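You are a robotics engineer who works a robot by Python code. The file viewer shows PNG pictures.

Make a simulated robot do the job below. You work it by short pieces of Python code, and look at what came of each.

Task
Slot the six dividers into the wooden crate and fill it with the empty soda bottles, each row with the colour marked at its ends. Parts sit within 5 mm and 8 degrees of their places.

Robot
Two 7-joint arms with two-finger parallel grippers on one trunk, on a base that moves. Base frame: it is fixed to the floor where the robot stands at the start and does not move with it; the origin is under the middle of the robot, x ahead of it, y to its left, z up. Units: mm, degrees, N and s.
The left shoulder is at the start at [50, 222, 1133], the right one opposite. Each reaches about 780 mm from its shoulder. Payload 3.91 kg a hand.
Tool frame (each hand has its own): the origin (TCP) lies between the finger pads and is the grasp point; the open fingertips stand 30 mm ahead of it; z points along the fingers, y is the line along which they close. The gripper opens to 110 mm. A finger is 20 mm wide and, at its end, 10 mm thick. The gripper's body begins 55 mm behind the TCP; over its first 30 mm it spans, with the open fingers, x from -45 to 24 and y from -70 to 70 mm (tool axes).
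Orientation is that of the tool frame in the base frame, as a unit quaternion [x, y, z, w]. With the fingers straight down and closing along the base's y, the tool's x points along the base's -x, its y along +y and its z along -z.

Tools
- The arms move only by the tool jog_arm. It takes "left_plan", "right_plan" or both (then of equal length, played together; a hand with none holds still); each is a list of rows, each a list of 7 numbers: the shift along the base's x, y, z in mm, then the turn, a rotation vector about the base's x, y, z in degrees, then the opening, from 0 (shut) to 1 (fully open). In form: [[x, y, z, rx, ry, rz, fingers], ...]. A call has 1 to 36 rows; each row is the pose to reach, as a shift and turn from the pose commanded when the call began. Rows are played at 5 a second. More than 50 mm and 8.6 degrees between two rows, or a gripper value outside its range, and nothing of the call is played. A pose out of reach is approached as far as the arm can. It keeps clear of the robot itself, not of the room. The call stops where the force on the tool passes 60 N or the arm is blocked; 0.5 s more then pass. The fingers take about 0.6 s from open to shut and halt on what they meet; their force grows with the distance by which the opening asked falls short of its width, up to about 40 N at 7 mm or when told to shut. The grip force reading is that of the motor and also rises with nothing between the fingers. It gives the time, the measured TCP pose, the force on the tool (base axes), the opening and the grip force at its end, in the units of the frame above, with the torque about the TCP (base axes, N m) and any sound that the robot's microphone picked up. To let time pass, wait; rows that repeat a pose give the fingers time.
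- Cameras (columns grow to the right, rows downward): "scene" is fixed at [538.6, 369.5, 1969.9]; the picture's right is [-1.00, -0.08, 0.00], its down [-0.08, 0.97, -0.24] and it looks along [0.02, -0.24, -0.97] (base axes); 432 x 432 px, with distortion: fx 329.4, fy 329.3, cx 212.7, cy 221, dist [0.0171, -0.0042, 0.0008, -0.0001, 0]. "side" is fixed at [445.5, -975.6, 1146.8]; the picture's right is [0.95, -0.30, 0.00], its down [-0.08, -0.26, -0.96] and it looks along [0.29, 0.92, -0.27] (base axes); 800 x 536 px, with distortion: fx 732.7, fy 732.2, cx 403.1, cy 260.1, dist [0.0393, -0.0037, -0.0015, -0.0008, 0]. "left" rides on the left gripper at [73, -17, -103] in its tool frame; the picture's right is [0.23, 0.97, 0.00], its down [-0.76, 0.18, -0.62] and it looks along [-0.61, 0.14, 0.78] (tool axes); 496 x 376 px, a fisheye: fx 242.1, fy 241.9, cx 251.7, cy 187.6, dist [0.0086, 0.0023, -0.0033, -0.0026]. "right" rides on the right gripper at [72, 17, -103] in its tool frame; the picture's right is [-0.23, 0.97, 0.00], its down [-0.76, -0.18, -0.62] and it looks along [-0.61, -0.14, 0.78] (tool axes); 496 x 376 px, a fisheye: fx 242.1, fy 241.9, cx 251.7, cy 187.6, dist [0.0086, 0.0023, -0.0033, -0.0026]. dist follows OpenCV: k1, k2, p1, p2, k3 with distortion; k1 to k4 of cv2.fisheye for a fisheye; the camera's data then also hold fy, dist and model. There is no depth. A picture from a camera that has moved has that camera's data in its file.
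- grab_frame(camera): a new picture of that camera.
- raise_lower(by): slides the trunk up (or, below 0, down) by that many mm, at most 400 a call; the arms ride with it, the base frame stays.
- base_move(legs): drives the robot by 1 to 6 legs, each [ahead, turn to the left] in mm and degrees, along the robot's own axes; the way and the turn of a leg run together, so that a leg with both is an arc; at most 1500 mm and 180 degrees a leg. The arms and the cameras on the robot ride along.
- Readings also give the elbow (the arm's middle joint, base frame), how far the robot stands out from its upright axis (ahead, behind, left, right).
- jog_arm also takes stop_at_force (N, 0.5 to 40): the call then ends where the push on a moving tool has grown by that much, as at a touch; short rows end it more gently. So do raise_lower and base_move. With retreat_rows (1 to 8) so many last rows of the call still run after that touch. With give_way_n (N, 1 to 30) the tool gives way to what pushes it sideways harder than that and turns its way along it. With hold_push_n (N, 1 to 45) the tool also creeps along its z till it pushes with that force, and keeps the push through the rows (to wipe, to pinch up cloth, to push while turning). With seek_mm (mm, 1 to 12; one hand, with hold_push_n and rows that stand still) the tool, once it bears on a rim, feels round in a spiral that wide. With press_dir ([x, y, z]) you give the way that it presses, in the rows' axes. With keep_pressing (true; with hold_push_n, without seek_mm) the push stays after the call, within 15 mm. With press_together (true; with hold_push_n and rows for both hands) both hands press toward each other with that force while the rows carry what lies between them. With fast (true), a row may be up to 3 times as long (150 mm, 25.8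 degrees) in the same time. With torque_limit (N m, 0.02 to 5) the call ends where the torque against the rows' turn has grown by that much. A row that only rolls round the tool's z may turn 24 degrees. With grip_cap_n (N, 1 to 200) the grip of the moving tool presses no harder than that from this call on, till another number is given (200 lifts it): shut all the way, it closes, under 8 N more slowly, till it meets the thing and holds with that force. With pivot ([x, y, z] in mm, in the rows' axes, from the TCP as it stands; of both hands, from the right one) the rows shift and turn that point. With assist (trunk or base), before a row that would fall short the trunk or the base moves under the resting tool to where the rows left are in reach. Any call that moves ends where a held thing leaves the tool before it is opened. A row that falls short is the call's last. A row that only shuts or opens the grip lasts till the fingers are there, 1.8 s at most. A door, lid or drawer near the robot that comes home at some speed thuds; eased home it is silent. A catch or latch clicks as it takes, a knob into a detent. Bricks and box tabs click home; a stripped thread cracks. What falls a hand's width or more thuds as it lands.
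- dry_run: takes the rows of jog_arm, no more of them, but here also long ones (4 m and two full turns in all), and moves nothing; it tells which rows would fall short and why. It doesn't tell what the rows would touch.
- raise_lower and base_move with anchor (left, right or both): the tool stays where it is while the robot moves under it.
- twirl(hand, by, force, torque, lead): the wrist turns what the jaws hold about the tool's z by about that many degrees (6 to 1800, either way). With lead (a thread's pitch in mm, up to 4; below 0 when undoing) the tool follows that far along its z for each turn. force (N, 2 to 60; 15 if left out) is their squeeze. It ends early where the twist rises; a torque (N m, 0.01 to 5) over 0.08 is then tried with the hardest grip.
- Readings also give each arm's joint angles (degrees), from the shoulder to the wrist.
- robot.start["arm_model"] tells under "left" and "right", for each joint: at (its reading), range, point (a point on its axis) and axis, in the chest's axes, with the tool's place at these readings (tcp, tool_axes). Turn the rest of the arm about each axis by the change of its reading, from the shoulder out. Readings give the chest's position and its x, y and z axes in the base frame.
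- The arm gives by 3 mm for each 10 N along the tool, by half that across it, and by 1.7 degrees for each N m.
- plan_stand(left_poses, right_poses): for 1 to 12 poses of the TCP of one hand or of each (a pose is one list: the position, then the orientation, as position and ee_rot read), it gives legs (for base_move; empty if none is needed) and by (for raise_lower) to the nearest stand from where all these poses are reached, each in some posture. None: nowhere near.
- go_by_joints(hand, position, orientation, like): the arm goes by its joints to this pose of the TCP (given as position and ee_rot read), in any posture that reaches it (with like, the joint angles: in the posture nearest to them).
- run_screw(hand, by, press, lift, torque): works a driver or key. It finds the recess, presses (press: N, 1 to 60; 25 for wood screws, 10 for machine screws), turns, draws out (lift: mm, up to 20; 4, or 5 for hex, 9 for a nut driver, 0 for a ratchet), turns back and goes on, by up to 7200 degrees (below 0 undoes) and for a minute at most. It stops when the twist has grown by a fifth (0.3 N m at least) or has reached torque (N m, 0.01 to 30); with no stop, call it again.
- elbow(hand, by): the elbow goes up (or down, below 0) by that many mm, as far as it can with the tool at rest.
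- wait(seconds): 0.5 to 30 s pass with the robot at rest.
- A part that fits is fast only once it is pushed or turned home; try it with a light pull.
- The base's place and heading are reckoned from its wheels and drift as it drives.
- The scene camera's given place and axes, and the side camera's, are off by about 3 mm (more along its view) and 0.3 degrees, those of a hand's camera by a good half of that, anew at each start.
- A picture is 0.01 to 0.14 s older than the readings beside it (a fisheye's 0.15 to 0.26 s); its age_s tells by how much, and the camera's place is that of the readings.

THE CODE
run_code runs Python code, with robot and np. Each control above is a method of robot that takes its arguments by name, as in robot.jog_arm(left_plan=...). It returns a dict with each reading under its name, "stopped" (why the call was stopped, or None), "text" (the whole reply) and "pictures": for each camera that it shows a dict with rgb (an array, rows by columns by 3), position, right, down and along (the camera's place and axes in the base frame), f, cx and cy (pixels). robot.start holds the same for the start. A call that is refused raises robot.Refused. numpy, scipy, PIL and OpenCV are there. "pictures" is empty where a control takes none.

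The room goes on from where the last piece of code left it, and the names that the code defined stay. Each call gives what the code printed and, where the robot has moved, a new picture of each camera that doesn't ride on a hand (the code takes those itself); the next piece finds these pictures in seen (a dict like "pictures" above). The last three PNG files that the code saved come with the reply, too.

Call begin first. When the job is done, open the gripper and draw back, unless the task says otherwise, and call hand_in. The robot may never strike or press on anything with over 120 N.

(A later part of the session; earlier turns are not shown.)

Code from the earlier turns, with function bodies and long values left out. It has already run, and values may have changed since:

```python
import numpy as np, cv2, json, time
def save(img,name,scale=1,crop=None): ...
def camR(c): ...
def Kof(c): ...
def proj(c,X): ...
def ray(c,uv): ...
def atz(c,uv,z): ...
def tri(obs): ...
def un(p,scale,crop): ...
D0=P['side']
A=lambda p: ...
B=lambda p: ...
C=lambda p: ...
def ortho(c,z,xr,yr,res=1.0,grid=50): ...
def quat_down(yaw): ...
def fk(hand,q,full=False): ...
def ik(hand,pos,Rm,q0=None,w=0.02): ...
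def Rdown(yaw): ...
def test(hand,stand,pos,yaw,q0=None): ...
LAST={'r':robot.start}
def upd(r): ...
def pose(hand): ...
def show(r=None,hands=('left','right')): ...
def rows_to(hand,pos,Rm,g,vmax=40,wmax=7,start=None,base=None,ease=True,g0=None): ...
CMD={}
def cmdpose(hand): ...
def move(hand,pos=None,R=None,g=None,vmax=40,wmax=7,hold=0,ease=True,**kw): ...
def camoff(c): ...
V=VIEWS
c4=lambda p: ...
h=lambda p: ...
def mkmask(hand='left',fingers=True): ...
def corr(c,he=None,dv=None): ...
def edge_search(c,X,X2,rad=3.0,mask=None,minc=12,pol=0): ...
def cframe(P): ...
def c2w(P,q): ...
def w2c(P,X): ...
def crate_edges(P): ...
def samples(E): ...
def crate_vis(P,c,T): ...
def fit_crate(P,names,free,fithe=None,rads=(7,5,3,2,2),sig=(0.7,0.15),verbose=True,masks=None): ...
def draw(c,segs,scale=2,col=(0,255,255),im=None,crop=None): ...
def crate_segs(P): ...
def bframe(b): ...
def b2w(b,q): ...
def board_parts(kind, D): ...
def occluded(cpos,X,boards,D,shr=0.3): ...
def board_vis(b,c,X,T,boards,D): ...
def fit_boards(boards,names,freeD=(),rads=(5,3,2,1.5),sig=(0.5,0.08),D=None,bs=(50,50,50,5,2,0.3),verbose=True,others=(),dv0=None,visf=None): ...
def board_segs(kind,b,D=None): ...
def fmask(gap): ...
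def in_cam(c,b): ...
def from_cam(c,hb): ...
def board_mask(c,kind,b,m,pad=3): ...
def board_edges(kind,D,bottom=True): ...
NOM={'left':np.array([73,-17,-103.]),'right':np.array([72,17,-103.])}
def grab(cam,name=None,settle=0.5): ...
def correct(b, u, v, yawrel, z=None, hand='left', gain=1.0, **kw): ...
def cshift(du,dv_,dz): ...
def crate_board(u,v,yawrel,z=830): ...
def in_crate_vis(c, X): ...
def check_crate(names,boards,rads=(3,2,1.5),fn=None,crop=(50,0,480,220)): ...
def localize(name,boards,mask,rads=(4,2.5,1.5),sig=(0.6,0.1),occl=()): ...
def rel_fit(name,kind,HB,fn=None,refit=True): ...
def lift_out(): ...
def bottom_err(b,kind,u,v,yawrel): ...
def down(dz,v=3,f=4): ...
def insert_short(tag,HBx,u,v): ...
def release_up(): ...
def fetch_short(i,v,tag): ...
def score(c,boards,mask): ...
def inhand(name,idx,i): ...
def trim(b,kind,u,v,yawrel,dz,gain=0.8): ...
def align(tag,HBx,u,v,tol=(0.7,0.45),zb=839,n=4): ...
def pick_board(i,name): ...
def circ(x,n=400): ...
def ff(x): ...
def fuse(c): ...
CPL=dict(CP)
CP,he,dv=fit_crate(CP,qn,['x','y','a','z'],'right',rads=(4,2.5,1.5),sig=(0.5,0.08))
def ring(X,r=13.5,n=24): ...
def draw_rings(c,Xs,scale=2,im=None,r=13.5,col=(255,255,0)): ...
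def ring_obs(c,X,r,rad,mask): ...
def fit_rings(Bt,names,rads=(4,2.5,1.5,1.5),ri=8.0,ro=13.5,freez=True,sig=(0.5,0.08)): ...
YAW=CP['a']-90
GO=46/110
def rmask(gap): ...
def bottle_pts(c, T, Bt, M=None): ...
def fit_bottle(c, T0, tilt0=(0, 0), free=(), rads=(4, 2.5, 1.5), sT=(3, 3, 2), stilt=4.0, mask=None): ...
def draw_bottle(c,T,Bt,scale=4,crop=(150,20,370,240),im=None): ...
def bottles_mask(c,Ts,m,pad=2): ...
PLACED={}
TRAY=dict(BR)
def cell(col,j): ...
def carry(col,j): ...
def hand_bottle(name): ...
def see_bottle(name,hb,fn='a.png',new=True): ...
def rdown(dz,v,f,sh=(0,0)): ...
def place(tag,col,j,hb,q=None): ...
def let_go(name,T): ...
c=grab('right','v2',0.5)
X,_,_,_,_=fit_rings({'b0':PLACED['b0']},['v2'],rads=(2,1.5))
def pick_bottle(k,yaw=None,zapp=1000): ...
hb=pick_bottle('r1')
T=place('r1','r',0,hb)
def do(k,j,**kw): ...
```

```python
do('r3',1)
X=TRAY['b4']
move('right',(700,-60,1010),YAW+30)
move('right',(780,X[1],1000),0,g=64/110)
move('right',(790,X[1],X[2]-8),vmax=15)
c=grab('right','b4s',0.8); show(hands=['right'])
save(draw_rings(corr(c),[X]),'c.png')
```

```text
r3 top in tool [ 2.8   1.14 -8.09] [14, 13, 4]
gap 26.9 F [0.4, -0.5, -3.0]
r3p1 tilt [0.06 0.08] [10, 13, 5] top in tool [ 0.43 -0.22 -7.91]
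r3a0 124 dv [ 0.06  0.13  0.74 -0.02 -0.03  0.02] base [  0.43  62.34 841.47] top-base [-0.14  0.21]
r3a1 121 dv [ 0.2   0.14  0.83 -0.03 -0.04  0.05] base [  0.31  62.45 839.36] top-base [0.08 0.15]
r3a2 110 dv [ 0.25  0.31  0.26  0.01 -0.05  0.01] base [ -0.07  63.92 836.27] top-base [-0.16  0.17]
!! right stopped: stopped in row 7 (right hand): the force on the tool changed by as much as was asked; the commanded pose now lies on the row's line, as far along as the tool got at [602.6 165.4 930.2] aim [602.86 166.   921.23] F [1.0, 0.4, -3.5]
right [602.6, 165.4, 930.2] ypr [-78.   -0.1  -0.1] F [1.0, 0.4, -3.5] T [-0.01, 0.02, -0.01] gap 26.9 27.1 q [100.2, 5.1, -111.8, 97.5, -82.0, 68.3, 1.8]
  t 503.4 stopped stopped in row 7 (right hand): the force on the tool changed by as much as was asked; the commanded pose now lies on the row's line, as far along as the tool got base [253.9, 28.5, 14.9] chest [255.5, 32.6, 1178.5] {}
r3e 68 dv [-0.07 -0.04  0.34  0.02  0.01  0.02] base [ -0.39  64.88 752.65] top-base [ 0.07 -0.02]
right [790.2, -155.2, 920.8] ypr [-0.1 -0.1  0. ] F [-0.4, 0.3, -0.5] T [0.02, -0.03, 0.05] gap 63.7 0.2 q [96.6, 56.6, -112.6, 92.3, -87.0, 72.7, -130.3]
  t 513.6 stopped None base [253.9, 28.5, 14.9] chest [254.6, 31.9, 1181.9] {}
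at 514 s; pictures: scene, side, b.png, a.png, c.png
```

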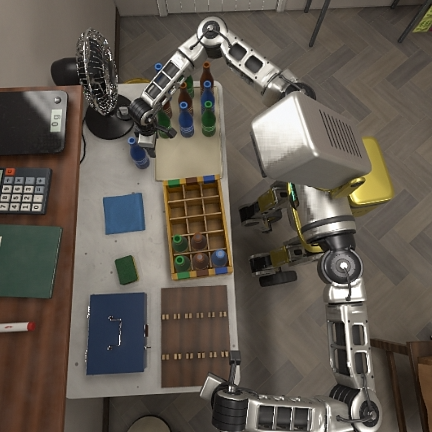

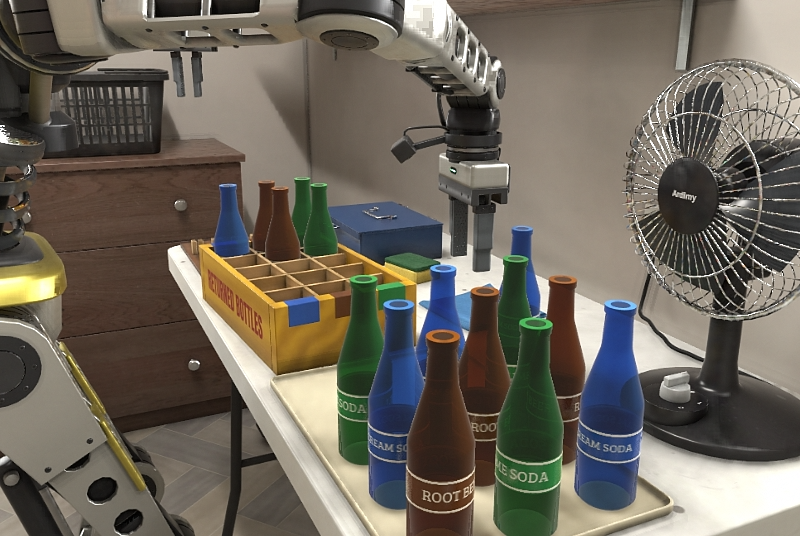

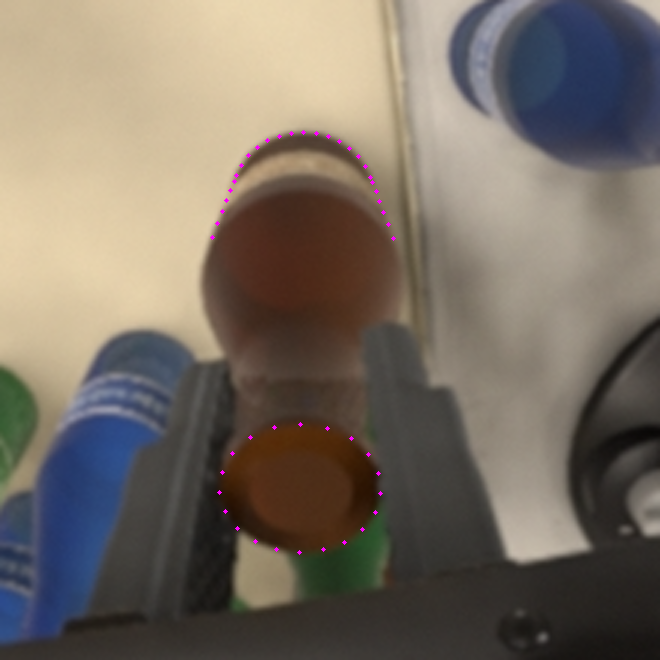

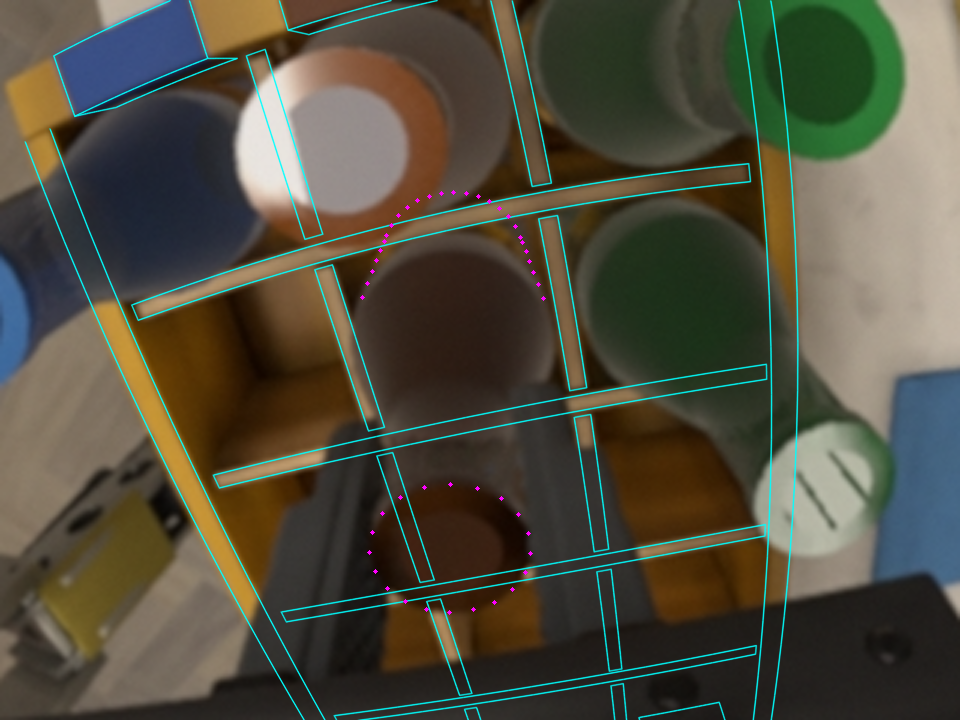

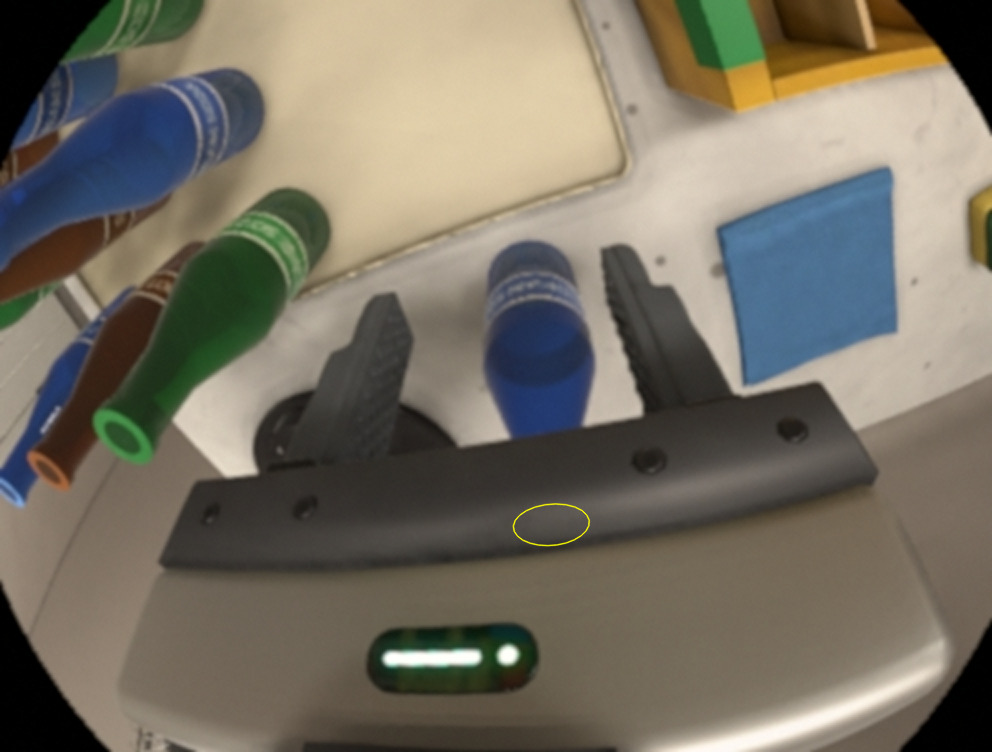

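```python
k='b4'
move('right',(X[0],X[1],X[2]-8),vmax=6,stop_at_force=3); show(hands=['right']); assert CMD['right'] is not None
c=grab('right',k+'p0',0.6); T,Bt,M,n=fit_bottle(corr(c),X,stilt=0.2)
cc=corr(c); tcp=cc['position']-c['Rt']@NOM['right']; e=c['Rt'].T@(T-tcp); print(k,'top in tool',e,n); save(draw_bottle(cc,T,Bt,3),'c.png')
assert np.abs(e[:2]).max()<4.5
p,R=cmdpose('right'); move('right',p+R@np.array([e[0],e[1],0])*0.7,g=34/110,hold=3)
move('right',g=0,hold=5,grip_cap_n=30); gap=LAST['r']['right_finger_gap']; print(gap); assert 24<gap<30
p,_=cmdpose('right'); move('right',p+[0,0,30],vmax=8); TRAY.pop(k)
p,_=cmdpose('right'); move('right',(740,-165,p[2]),vmax=15)
c=grab('right',k+'p1',1.0); show(hands=['right'])
hb=hand_bottle(k+'p1'); cc=corr(c); save(draw_bottle(cc,cc['position']+camR(cc).T@hb[0],cc['position']+camR(cc).T@hb[1],3),'b.png')
```

```text
right [862.8, -154.4, 920.3] ypr [-0.1  0.   0. ] F [-0.6, 0.3, 1.1] T [0.03, -0.01, -0.01] gap 63.7 0.1 q [94.5, 45.6, -112.1, 68.9, -80.0, 73.5, -143.5]
  t 517.1 stopped None base [253.9, 28.5, 14.9] chest [256.3, 31.2, 1177.7] {}
b4 top in tool [-1.59  1.37 -7.14] [18, 13, 6]
26.6
right [739.8, -165.1, 949.6] ypr [-0.1 -0.1  0.1] F [0.4, -0.8, -2.9] T [0.0, -0.02, 0.01] gap 26.6 28.0 q [103.6, 65.2, -114.2, 107.2, -88.1, 77.0, -124.1]
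  t 525.1 stopped None base [253.9, 28.5, 14.9] chest [256.5, 31.2, 1177.9] {}
b4p1 tilt [0.23 0.72] [15, 14, 6] top in tool [ 0.29 -0.58 -7.61]
at 525 s; pictures: scene, side, c.png, b.png
```

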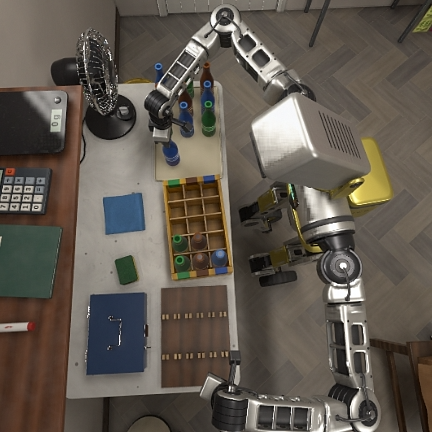

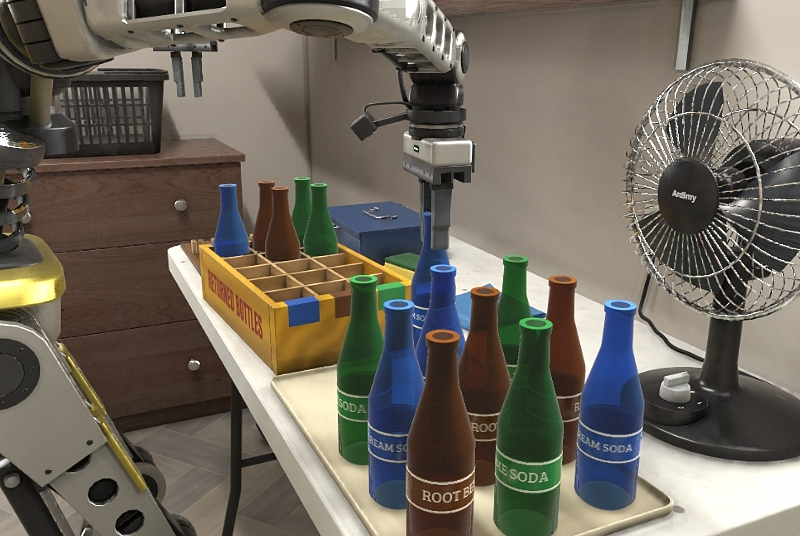

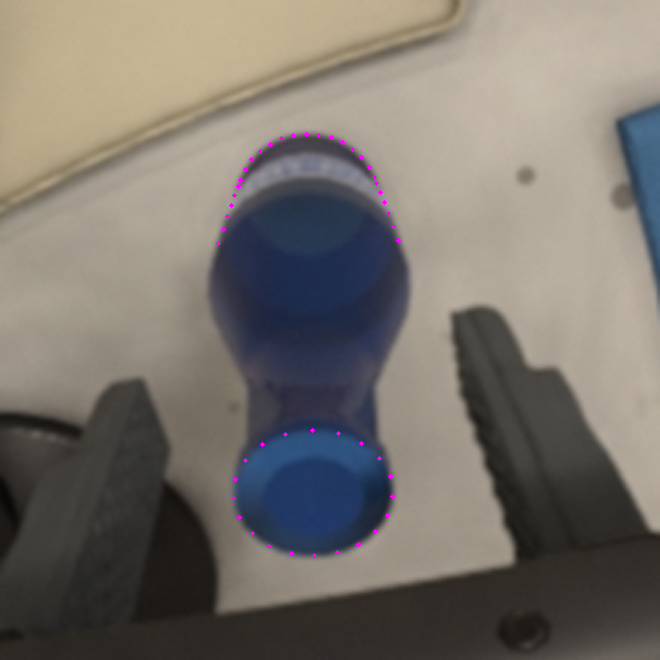

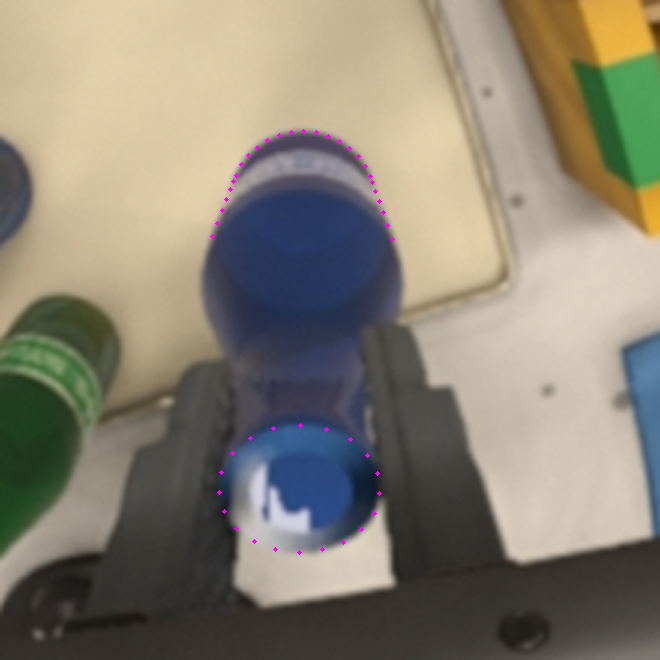

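```python
carry('b',1); T=place('b4','b',1,hb); assert T is not False
let_go('b4',T-[0,0,0.7])
do('b2',2); do('g1',2)
```

```text
b4a0 134 dv [-0.03  0.36 -0.43  0.09  0.03 -0.11] base [-64.45  62.79 842.87] top-base [-0.31  0.2 ]
!! right stopped: stopped in row 7 (right hand): the force on the tool changed by as much as was asked; the commanded pose now lies on the row's line, as far along as the tool got at [539.6 149.6 931.2] aim [539.59 150.75 920.63] F [0.1, 0.0, -2.9]
right [539.6, 149.6, 931.2] ypr [-77.8  -0.3   0.1] F [0.1, 0.0, -2.9] T [0.01, 0.01, -0.02] gap 26.6 28.2 q [115.0, -2.8, -122.5, 109.6, -73.1, 52.2, 11.9]
  t 541.0 stopped stopped in row 7 (right hand): the force on the tool changed by as much as was asked; the commanded pose now lies on the row's line, as far along as the tool got base [253.9, 28.5, 14.9] chest [255.5, 33.3, 1178.4] {}
b4e 43 dv [-0.17 -0.13 -0.4   0.07  0.03 -0.05] base [-64.62  62.66 752.87] top-base [-0.39  0.13]
b2 top in tool [ 0.57  0.36 -7.95] [17, 14, 6]
gap 26.7 F [-0.2, 0.3, -2.8]
b2p1 tilt [-0.18 -0.52] [12, 14, 6] top in tool [ 1.18  0.79 -7.37]
b2a0 206 dv [ 0.55  0.33 -0.24  0.04 -0.05 -0.08] base [-65.17  -0.86 840.17] top-base [0.11 0.33]
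!! right stopped: stopped in row 7 (right hand): the force on the tool changed by as much as was asked; the commanded pose now lies on the row's line, as far along as the tool got at [552.5  87.2 932.5] aim [553.14  87.28 923.33] F [-0.9, -0.3, -2.5]
right [552.5, 87.2, 932.5] ypr [-78.4   0.1   0.1] F [-0.9, -0.3, -2.5] T [0.0, -0.01, 0.0] gap 26.7 26.8 q [108.1, 14.1, -118.3, 120.7, -85.9, 61.0, 14.6]
  t 573.9 stopped stopped in row 7 (right hand): the force on the tool changed by as much as was asked; the commanded pose now lies on the row's line, as far along as the tool got base [253.9, 28.5, 14.9] chest [254.7, 32.8, 1177.5] {}
b2e 161 dv [ 0.1  -0.02 -0.82  0.1   0.03 -0.08] base [-65.09  -1.44 752.68] top-base [0.29 0.03]
g1 top in tool [-0.19 -1.57 -6.9 ] [15, 13, 4]
gap 26.5 F [0.6, 0.2, -2.0]
g1p1 tilt [-0.32  0.8 ] [12, 14, 6] top in tool [-0.28  0.11 -6.96]
g1a0 72 dv [0.09 0.26 0.31 0.02 0.01 0.04] base [ 64.57   0.15 840.8 ] top-base [ 0.3  -0.57]
g1a1 77 dv [-0.09  0.14 -0.06  0.03  0.01  0.03] base [ 65.65  -1.96 837.61] top-base [ 0.38 -0.63]
!! right stopped: stopped in row 8 (right hand): the force on the tool changed by as much as was asked; the commanded pose now lies on the row's line, as far along as the tool got at [680.6 113.1 930.2] aim [680.9  113.12 922.89] F [-0.5, 1.3, -2.6]
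right [680.6, 113.1, 930.2] ypr [-78.    0.1   0.1] F [-0.5, 1.3, -2.6] T [-0.04, 0.05, -0.01] gap 26.5 27.9 q [86.8, 19.2, -97.5, 93.3, -93.5, 81.7, -12.6]
  t 607.6 stopped stopped in row 8 (right hand): the force on the tool changed by as much as was asked; the commanded pose now lies on the row's line, as far along as the tool got base [253.9, 28.5, 14.9] chest [254.1, 33.7, 1182.1] {}
g1e 63 dv [ 0.26  0.37  0.54  0.01 -0.01  0.05] base [ 65.47  -1.91 752.56] top-base [ 0.15 -0.73]
at 611 s; pictures: scene, side, b.png, a.png
```

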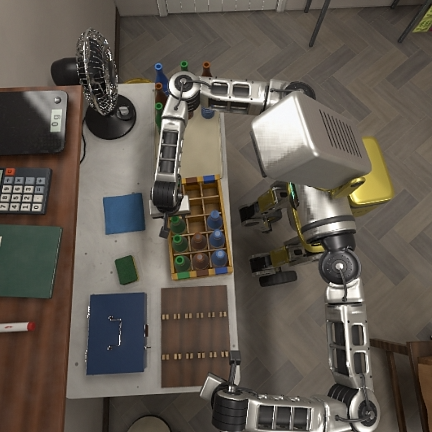

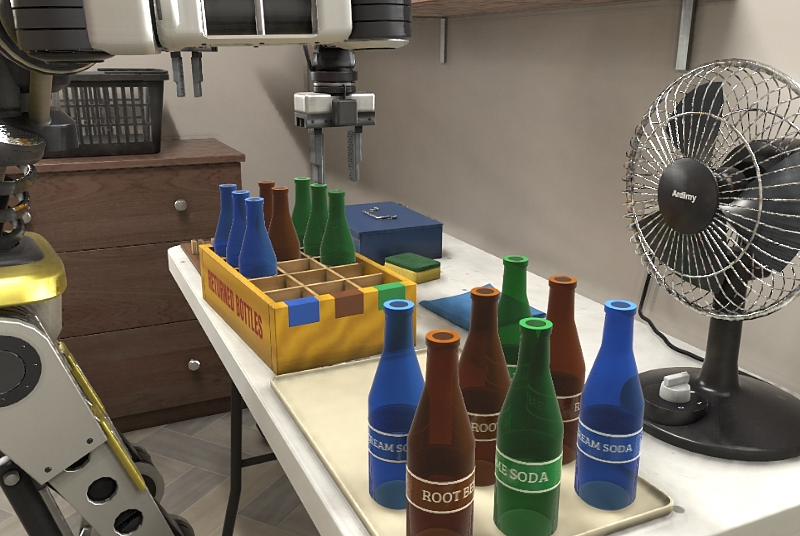

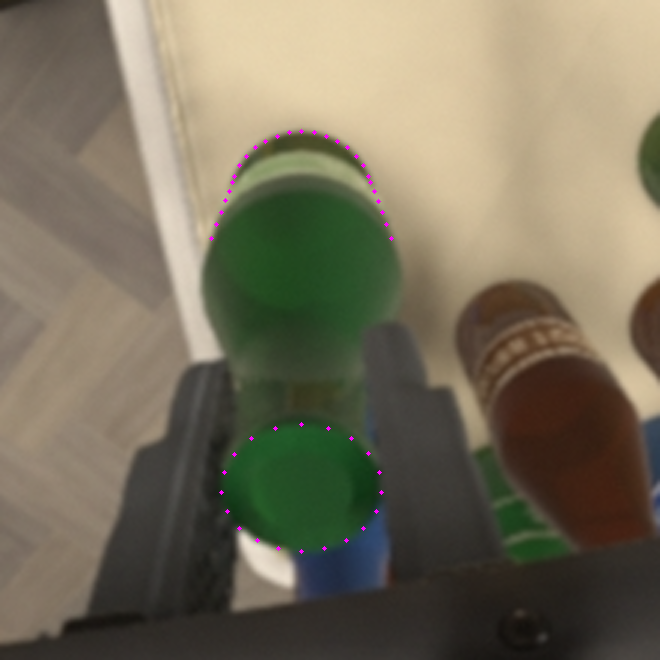

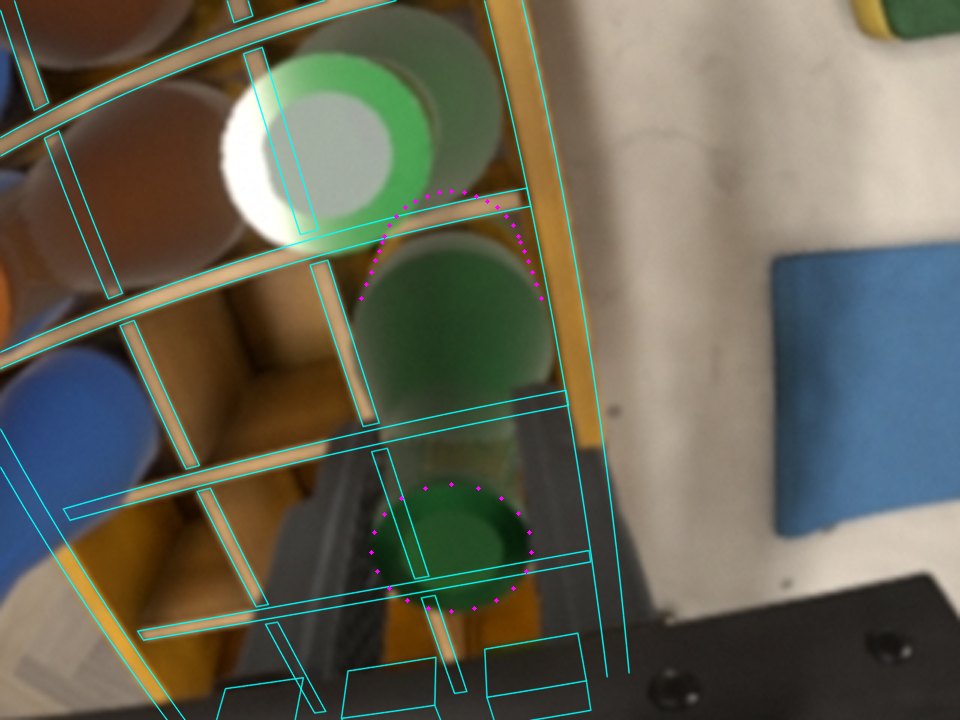

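```python
print('fan hub',tri([(corr(V['t0']),h((896,485))),(corr(V['q0']),h((106,611))),(D0,(684,194))]))
ZC=1132
do('r2',2); do('g4',3); do('b1',3)
```

```text
fan hub (array([ 939.32, -355.52, 1004.87]), [array([0.7, 1.3]), array([0. , 0.8]), array([-1.6,  3.2])])
r2 top in tool [ 0.6  -0.24 -7.39] [16, 13, 6]
gap 26.3 F [-0.2, 0.2, -2.2]
r2p1 tilt [-0.16 -0.31] [14, 13, 6] top in tool [-0.37 -0.09 -7.68]
!! right stopped: None at [ 627.4   38.8 1129.5] aim [ 616.71  100.85 1132.  ] F [-1.5, -0.4, -2.9]
Traceback (most recent call last):
  File "code63", line 4, in <module>
    do('r2',2); do('g4',3); do('b1',3)
    ~~^^^^^^^^
  File "code59", line 5, in do
    carry(k[0],j); T=place(k,k[0],j,hb)
    ~~~~~^^^^^^^^
  File "code53", line 29, in carry
    move('right',tg,YAW,vmax=35); assert CMD['right'] is not None
                                         ^^^^^^^^^^^^^^^^^^^^^^^^
AssertionError
at 632 s; pictures: scene, side, b.png
```

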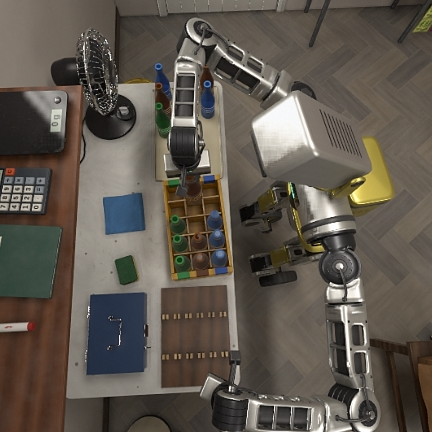

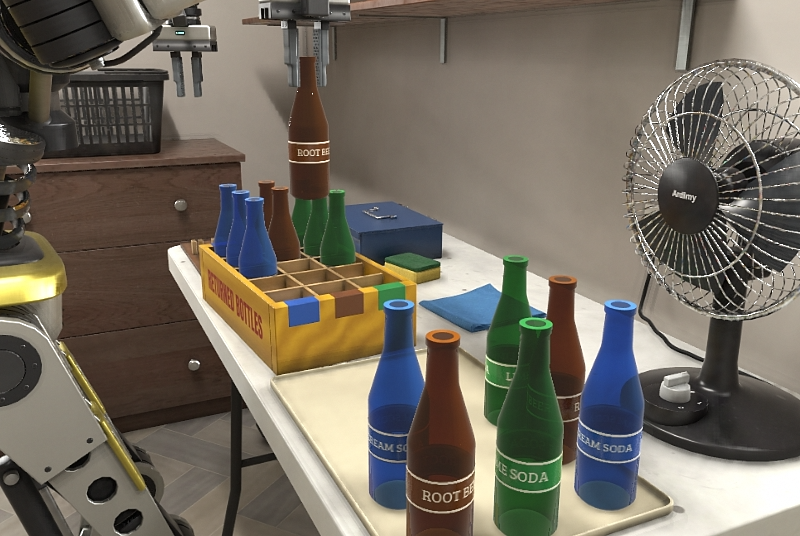

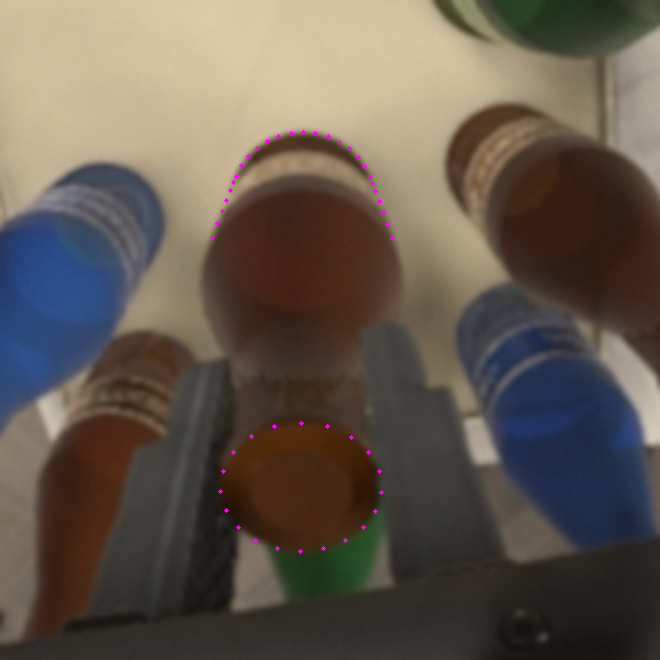

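```python
print(LAST['r']['text']); upd(robot.wait(seconds=1)); show(hands=['right'])
p,R=pose('right'); tg=c2w(CP,np.r_[cell('r',2),ZC])
print(robot.dry_run(right_plan=[list(map(float,(tg-p)*s))+[0,0,0,0] for s in(0.5,1)]+[list(map(float,tg-p-[0,0,205]))+[0,0,0,0]])['text'])
```

```text
time_s: 632.1
left_position: [489.6, 559.8, 1087.1]
left_ee_rot: [-0.575, 0.818, -0.001, 0.001]
left_contact_force: [0.1, -0.7, 0.6]
left_ft_torque: [-0.01, 0.02, 0.0]
left_finger_gap: 22.6
left_grasp_force: 0.1
left_joint angles: [70.2, 83.4, -50.2, 102.5, -87.8, 109.9, -106.3]
left_elbow: [219.5, 555.3, 1178.6]
right_position: [627.4, 38.8, 1129.5]
right_ee_rot: [0.631, 0.776, 0.0, -0.002]
right_contact_force: [-1.5, -0.4, -2.9]
right_ft_torque: [-0.01, -0.03, -0.02]
right_finger_gap: 26.3
right_grasp_force: 27.8
right_joint angles: [-66.5, 146.6, 90.2, 111.1, -66.6, 94.9, -7.9]
right_elbow: [628.5, -246.2, 1286.8]
right hand out of reach, approached as far as the arm can: row 14 (row 14: joint 1, 2 at its end (1 is at the shoulder); short by 13.0 mm and 0.0 degrees)
right joints allow a turn about the tool's z of: [180.0, -160.0]
trunk travel left (down, up): [-425.0, 58.0]
robot x, y, heading: [253.9, 28.5, 14.9]
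stands out: [423.0, 293.0, 574.0, 425.0]
chest position: [255.0, 32.9, 1182.8]
chest axes: [[0.9656, 0.2601, 0.0001], [-0.2601, 0.9656, 0.0], [-0.0001, 0.0, 1.0]]
right [627.5, 38.8, 1129.5] ypr [-78.1   0.2  -0.3] F [0.5, -0.1, -2.3] T [0.0, -0.01, 0.0] gap 26.3 27.8 q [-66.3, 146.6, 90.1, 111.1, -66.5, 94.8, -8.0]
  t 633.1 stopped None base [253.9, 28.5, 14.9] chest [255.3, 32.9, 1182.8] {}
right hand would fall short: row 1, 2, 3 (row 1: joint 1, 2 at its end (1 is at the shoulder); short by 32.0 mm and 0.0 degrees; another posture of the arm reaches the last pose; with assist the robot looks for a place from which the rows are in reach)
at 633 s; pictures: scene, side
```

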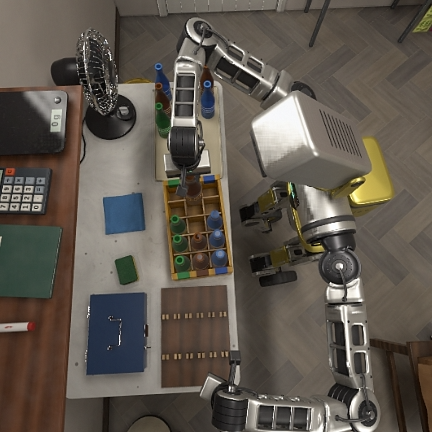

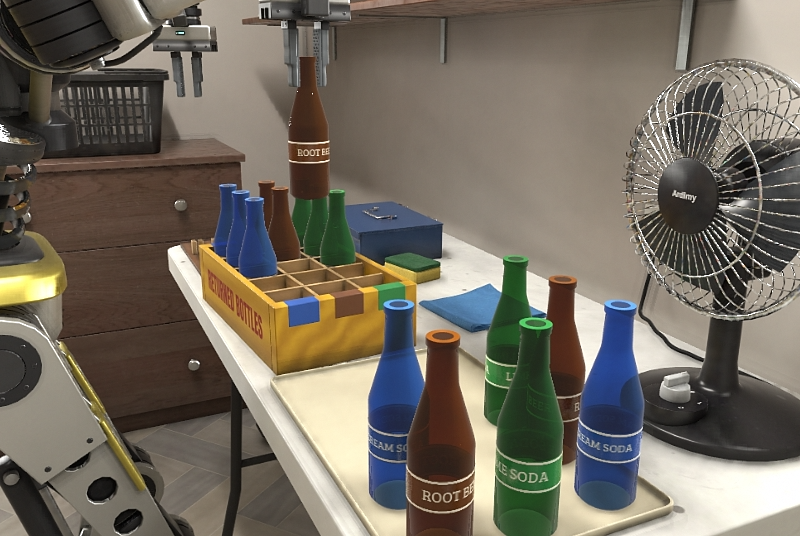

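```python
p,R=pose('right'); tg=c2w(CP,np.r_[cell('r',4),ZC])
print(robot.dry_run(right_plan=[list(map(float,tg-p-[0,0,d]))+[0,0,0,0] for d in(0,50,100,150,205)])['text'])
q=np.array(LAST['r']['right_joint angles'])
for z in(1132,1020,930):
    print(z,test('right',(255,33,15,1183),(tg[0],tg[1],z),YAW,q))
for xy in [(600,-250),(560,-280),(560,-350),(620,-330),(500,-300)]:
    print(xy,test('right',(255,33,15,1183),xy+(1100,),YAW,q))
```

```text
every row is in reach
1132 (array([-65.  , 134.49,  88.95, 115.5 , -66.85,  97.44, -15.69]), np.float64(0.0016680174846123337))
1020 (array([-65.  , 135.14,  67.1 , 122.13, -77.42,  76.97, -14.75]), np.float64(0.004539454315083625))
930 (array([-65.  , 143.72,  47.21, 120.96, -85.22,  56.91, -11.42]), np.float64(0.00898724021843983))
(600, -250) (array([-64.24,  85.02,  91.16, 132.09, -72.9 , 111.1 , -46.76]), np.float64(0.010603540808148144))
(560, -280) (array([-65.  ,  73.88,  95.74, 137.47, -71.72, 114.  , -52.  ]), np.float64(7.761421001807037))
(560, -350) (array([-65.  ,  63.33,  94.17, 130.28, -80.9 , 114.  , -71.65]), np.float64(27.979085189749153))
(620, -330) (array([-65.  ,  77.13,  91.14, 121.23, -81.  , 114.  , -66.78]), np.float64(5.141841640293588))
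(500, -300) (array([-65.  ,  59.9 ,  98.96, 143.  , -70.53, 114.  , -59.98]), np.float64(36.3021577891419))
at 633 s; pictures: scene, side
```

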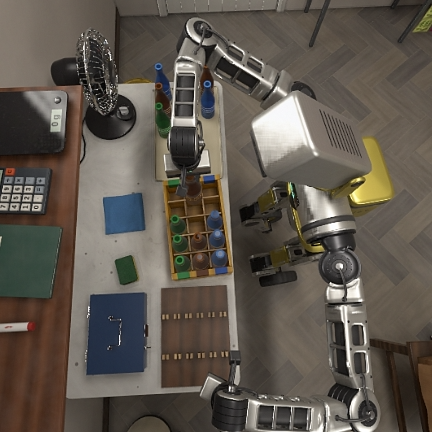

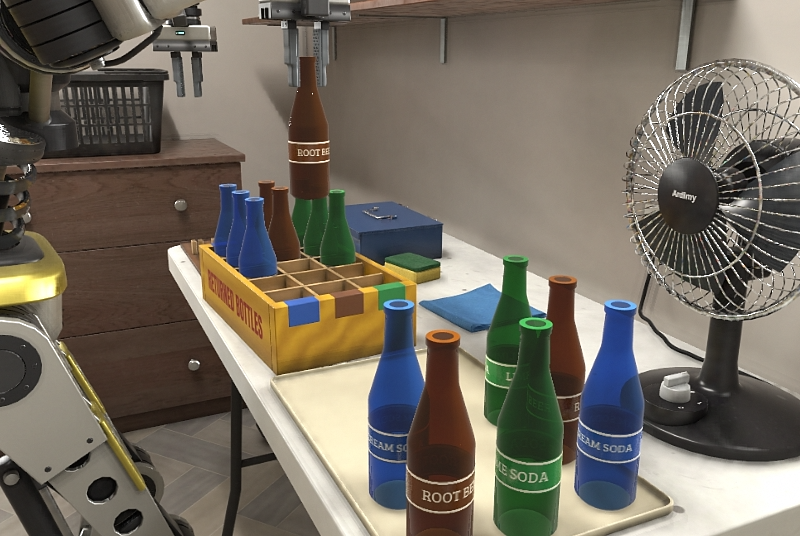

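```python
hb=hand_bottle('r2p1'); CMD['right']=None
move('right',tg,YAW,vmax=15); show(hands=['right']); assert CMD['right'] is not None
move('right',(tg[0],tg[1],1045),vmax=14); assert CMD['right'] is not None
move('right',(tg[0],tg[1],1020),vmax=5,stop_at_force=3); show(hands=['right'])
T=place('r2','r',4,hb); print(T)
if T is not False: let_go('r2',T-[0,0,0.7]); show(hands=['right'])
```

```text
r2p1 tilt [-0.16 -0.31] [14, 13, 6] top in tool [-0.37 -0.09 -7.68]
right [644.1, -24.1, 1135.0] ypr [-78.1   0.2   0.1] F [0.5, 0.5, -3.2] T [0.01, -0.02, -0.02] gap 26.3 28.0 q [-50.9, 136.2, 73.0, 115.2, -60.5, 88.6, -20.0]
  t 634.6 stopped None base [253.9, 28.5, 14.9] chest [254.0, 33.2, 1182.1] {}
right [643.6, -25.7, 1023.9] ypr [-78.1   0.1   0.2] F [0.2, -0.2, -3.4] T [-0.01, -0.01, -0.05] gap 26.3 27.5 q [-55.7, 138.2, 57.1, 122.1, -72.5, 70.1, -16.8]
  t 638.1 stopped None base [253.9, 28.5, 14.9] chest [254.4, 32.6, 1184.0] {}
r2a0 179 dv [-0.13  0.19  0.02  0.02 -0.02  0.  ] base [   1.21 -130.1   845.89] top-base [-0.56  0.06]
!! right stopped: stopped in row 7 (right hand): the force on the tool changed by as much as was asked; the commanded pose now lies on the row's line, as far along as the tool got at [645.1 -24.6 931.7] aim [643.63 -25.21 917.61] F [-0.9, 0.3, -3.2]
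right [645.1, -24.6, 931.7] ypr [-78.1   0.1   0.1] F [-0.9, 0.3, -3.2] T [0.02, 0.02, -0.01] gap 26.3 27.7 q [-66.4, 142.3, 49.5, 121.1, -86.2, 59.0, -11.1]
  t 646.2 stopped stopped in row 7 (right hand): the force on the tool changed by as much as was asked; the commanded pose now lies on the row's line, as far along as the tool got base [253.9, 28.5, 14.9] chest [255.6, 33.0, 1181.3] {}
r2e 168 dv [-0.95  0.32 -0.53  0.05  0.02 -0.05] base [   1.05 -129.6   752.9 ] top-base [-0.36 -0.19]
[643.77 -24.55 938.14]
right [643.7, -26.1, 985.5] ypr [-78.1   0.1   0.2] F [-0.6, -0.4, 0.1] T [-0.01, -0.01, -0.01] gap 45.3 0.1 q [-58.7, 140.0, 52.6, 122.7, -77.5, 64.4, -14.7]
  t 651.0 stopped None base [253.9, 28.5, 14.9] chest [255.5, 33.0, 1181.3] {}
at 651 s; pictures: scene, side, a.png
```

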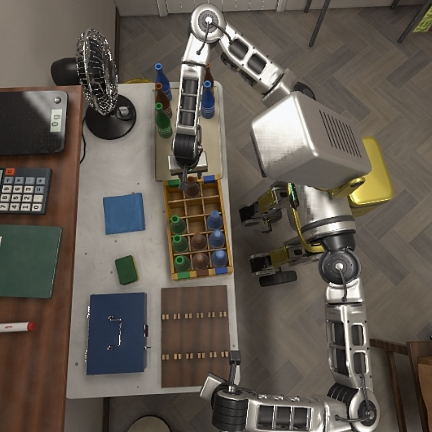

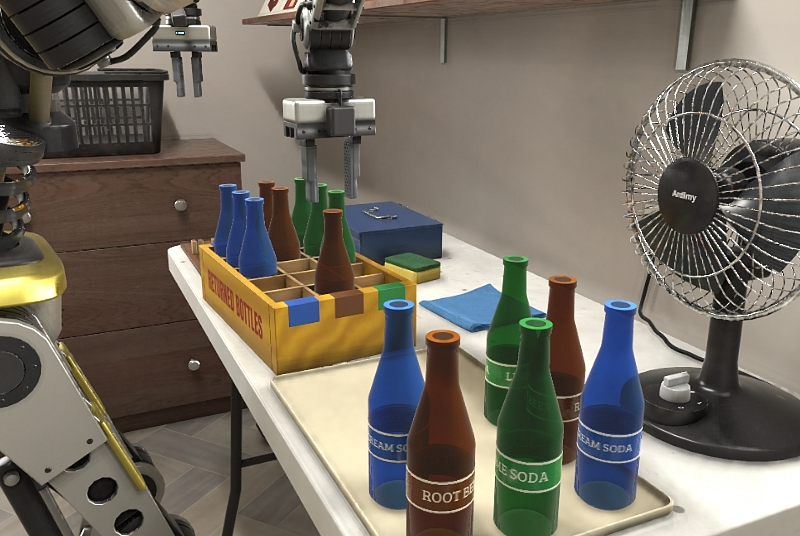

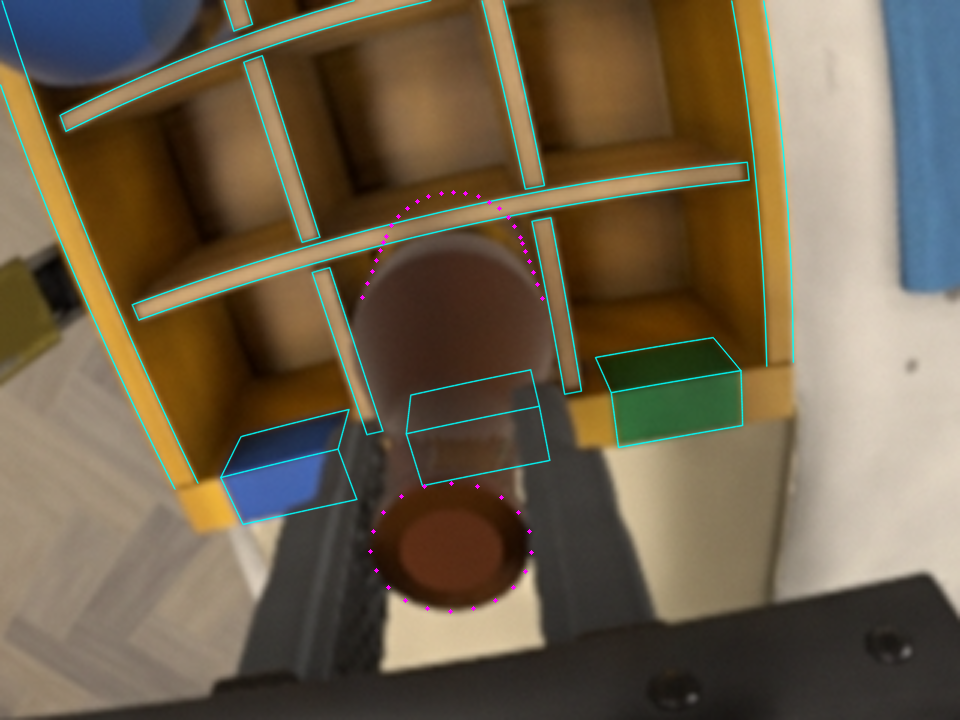

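```python
p,_=cmdpose('right'); move('right',(p[0],p[1],1070),vmax=25)
move('right',(600,-150,1070),vmax=25); show(hands=['right'])
move('right',(580,-215,1070),vmax=15); show(hands=['right']); print(LAST['r']['right_elbow'])
```

```text
right [600.5, -149.5, 1069.7] ypr [-78.1   0.1   0.2] F [0.3, -0.1, 0.4] T [0.01, -0.03, 0.0] gap 45.3 0.1 q [-37.4, 106.2, 53.0, 137.1, -70.9, 89.9, -28.0]
  t 654.2 stopped None base [253.9, 28.5, 14.9] chest [254.4, 33.6, 1180.8] {}
right [578.8, -215.3, 1070.7] ypr [-78.1   0.1   0.2] F [0.4, -0.1, 0.7] T [0.0, 0.0, -0.02] gap 45.3 0.1 q [-30.6, 85.3, 53.7, 140.5, -74.5, 107.3, -37.1]
  t 655.9 stopped None base [253.9, 28.5, 14.9] chest [254.3, 33.6, 1180.8] {}
[443.3, -454.9, 1166.4]
at 656 s; pictures: scene, side
```

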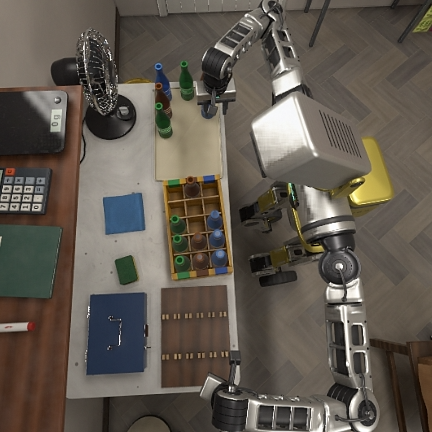

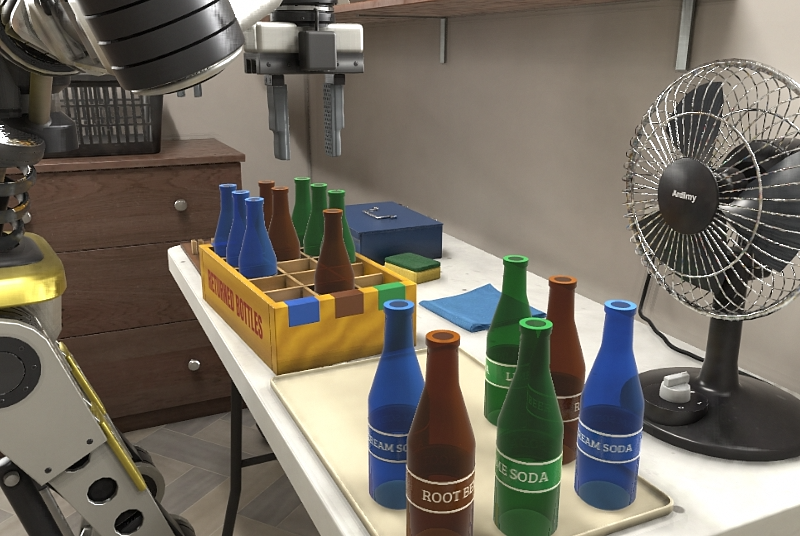

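```python
q=np.array(LAST['r']['right_joint angles']); T0,R0=fk('right',q)
q2,e=ik('right',T0,R0,[90,85,-67,140,-74,107,-37],w=0.2); q2,e=ik('right',T0,R0,q2); print(q2,e)
dev=np.array([fk('right',q+(q2-q)*s)[0]-T0 for s in np.linspace(0,1,11)]); print(dev.min(0),dev.max(0))
if np.abs(dev).max()<40 and e<1:
    r=LAST['r']
    r=upd(robot.go_by_joints(hand='right',position=r['right_position'],orientation=r['right_ee_rot'],like=[float(a) for a in q2])); CMD['right']=None
    print(r['text'])
```

```text
[ 89.41  94.07 -68.23 140.51 -73.4  102.94 -38.4 ] 1.5140655222837368e-05
[0. 0. 0.] [5.85 9.6  3.4 ]
time_s: 660.6
left_position: [489.0, 559.7, 1087.6]
left_ee_rot: [-0.575, 0.818, -0.001, 0.001]
left_contact_force: [-0.5, -0.4, -1.2]
left_ft_torque: [0.03, -0.01, 0.0]
left_finger_gap: 22.6
left_grasp_force: 0.1
left_joint angles: [66.9, 83.3, -47.2, 102.6, -88.2, 109.7, -106.4]
left_elbow: [217.0, 556.8, 1176.8]
right_position: [579.1, -215.3, 1070.4]
right_ee_rot: [0.63, 0.776, 0.003, 0.001]
right_contact_force: [-1.2, 0.9, 0.7]
right_ft_torque: [0.0, -0.07, -0.01]
right_finger_gap: 45.3
right_grasp_force: 0.1
right_joint angles: [-67.0, 86.0, 87.7, 140.8, -74.9, 103.9, -38.1]
right_elbow: [436.4, -458.0, 1183.5]
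trunk travel left (down, up): [-426.0, 56.0]
robot x, y, heading: [253.9, 28.5, 14.9]
stands out: [423.0, 293.0, 575.0, 583.0]
chest position: [253.4, 32.5, 1184.5]
chest axes: [[0.9656, 0.2602, 0.0004], [-0.2602, 0.9656, 0.0], [-0.0003, -0.0001, 1.0]]
at 661 s; pictures: scene, side
```

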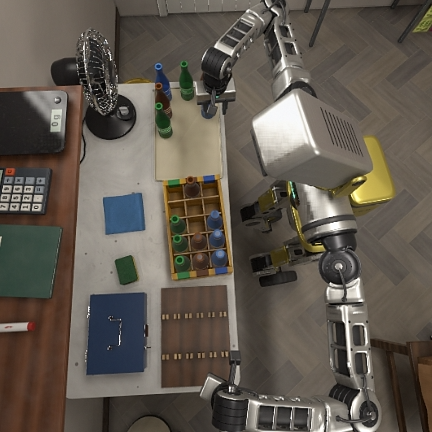

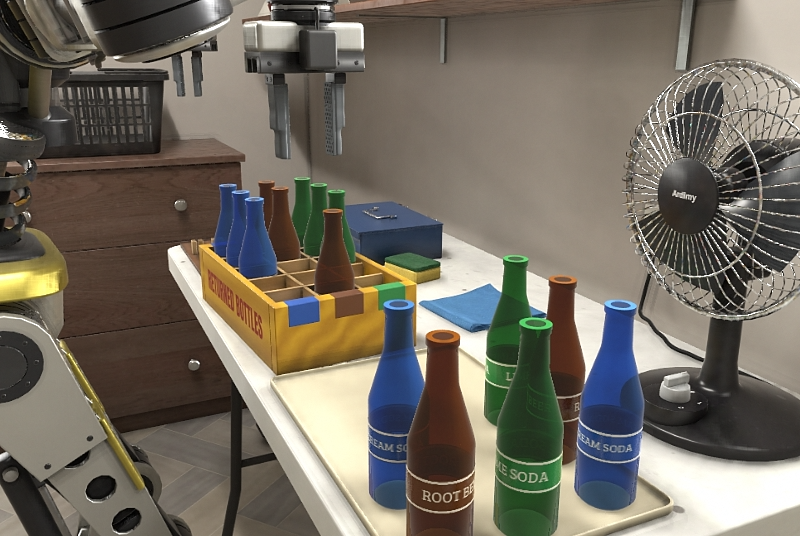

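```python
q=np.array(LAST['r']['right_joint angles']); T0,R0=fk('right',q)
goal=np.array([640,-100,1070.]); st=(254,33,15.05,1184)
q2,e=test('right',st,goal,YAW,[85,60,-68,130,-80,103,-20]); print(q2,e)
T1=fk('right',q2)[0]
dev=np.array([fk('right',q+(q2-q)*s)[0]-(T0+(T1-T0)*s) for s in np.linspace(0,1,11)]); print(dev.min(0),dev.max(0))
if np.abs(dev).max()<70 and e<1:
    r=upd(robot.go_by_joints(hand='right',position=[float(a) for a in goal],orientation=[float(a) for a in quat_down(YAW)],like=[float(a) for a in q2])); CMD['right']=None
    show(hands=['right']); print(r['right_elbow'])
```

```text
[ 85.79  61.26 -68.35 126.77 -80.67 105.54 -20.6 ] 0.00044414209623194577
[-13.28 -26.9  -23.07] [0.   7.59 0.  ]
right [639.4, -99.8, 1068.8] ypr [-77.9   0.1   0.1] F [-1.2, 0.3, -1.4] T [-0.04, -0.03, -0.01] gap 45.3 0.1 q [84.6, 61.3, -67.7, 127.2, -81.2, 105.5, -20.4]
  t 666.5 stopped None base [253.9, 28.5, 14.9] chest [253.3, 32.4, 1184.6] {}
[578.9, -369.6, 1177.9]
at 666 s; pictures: scene, side
```

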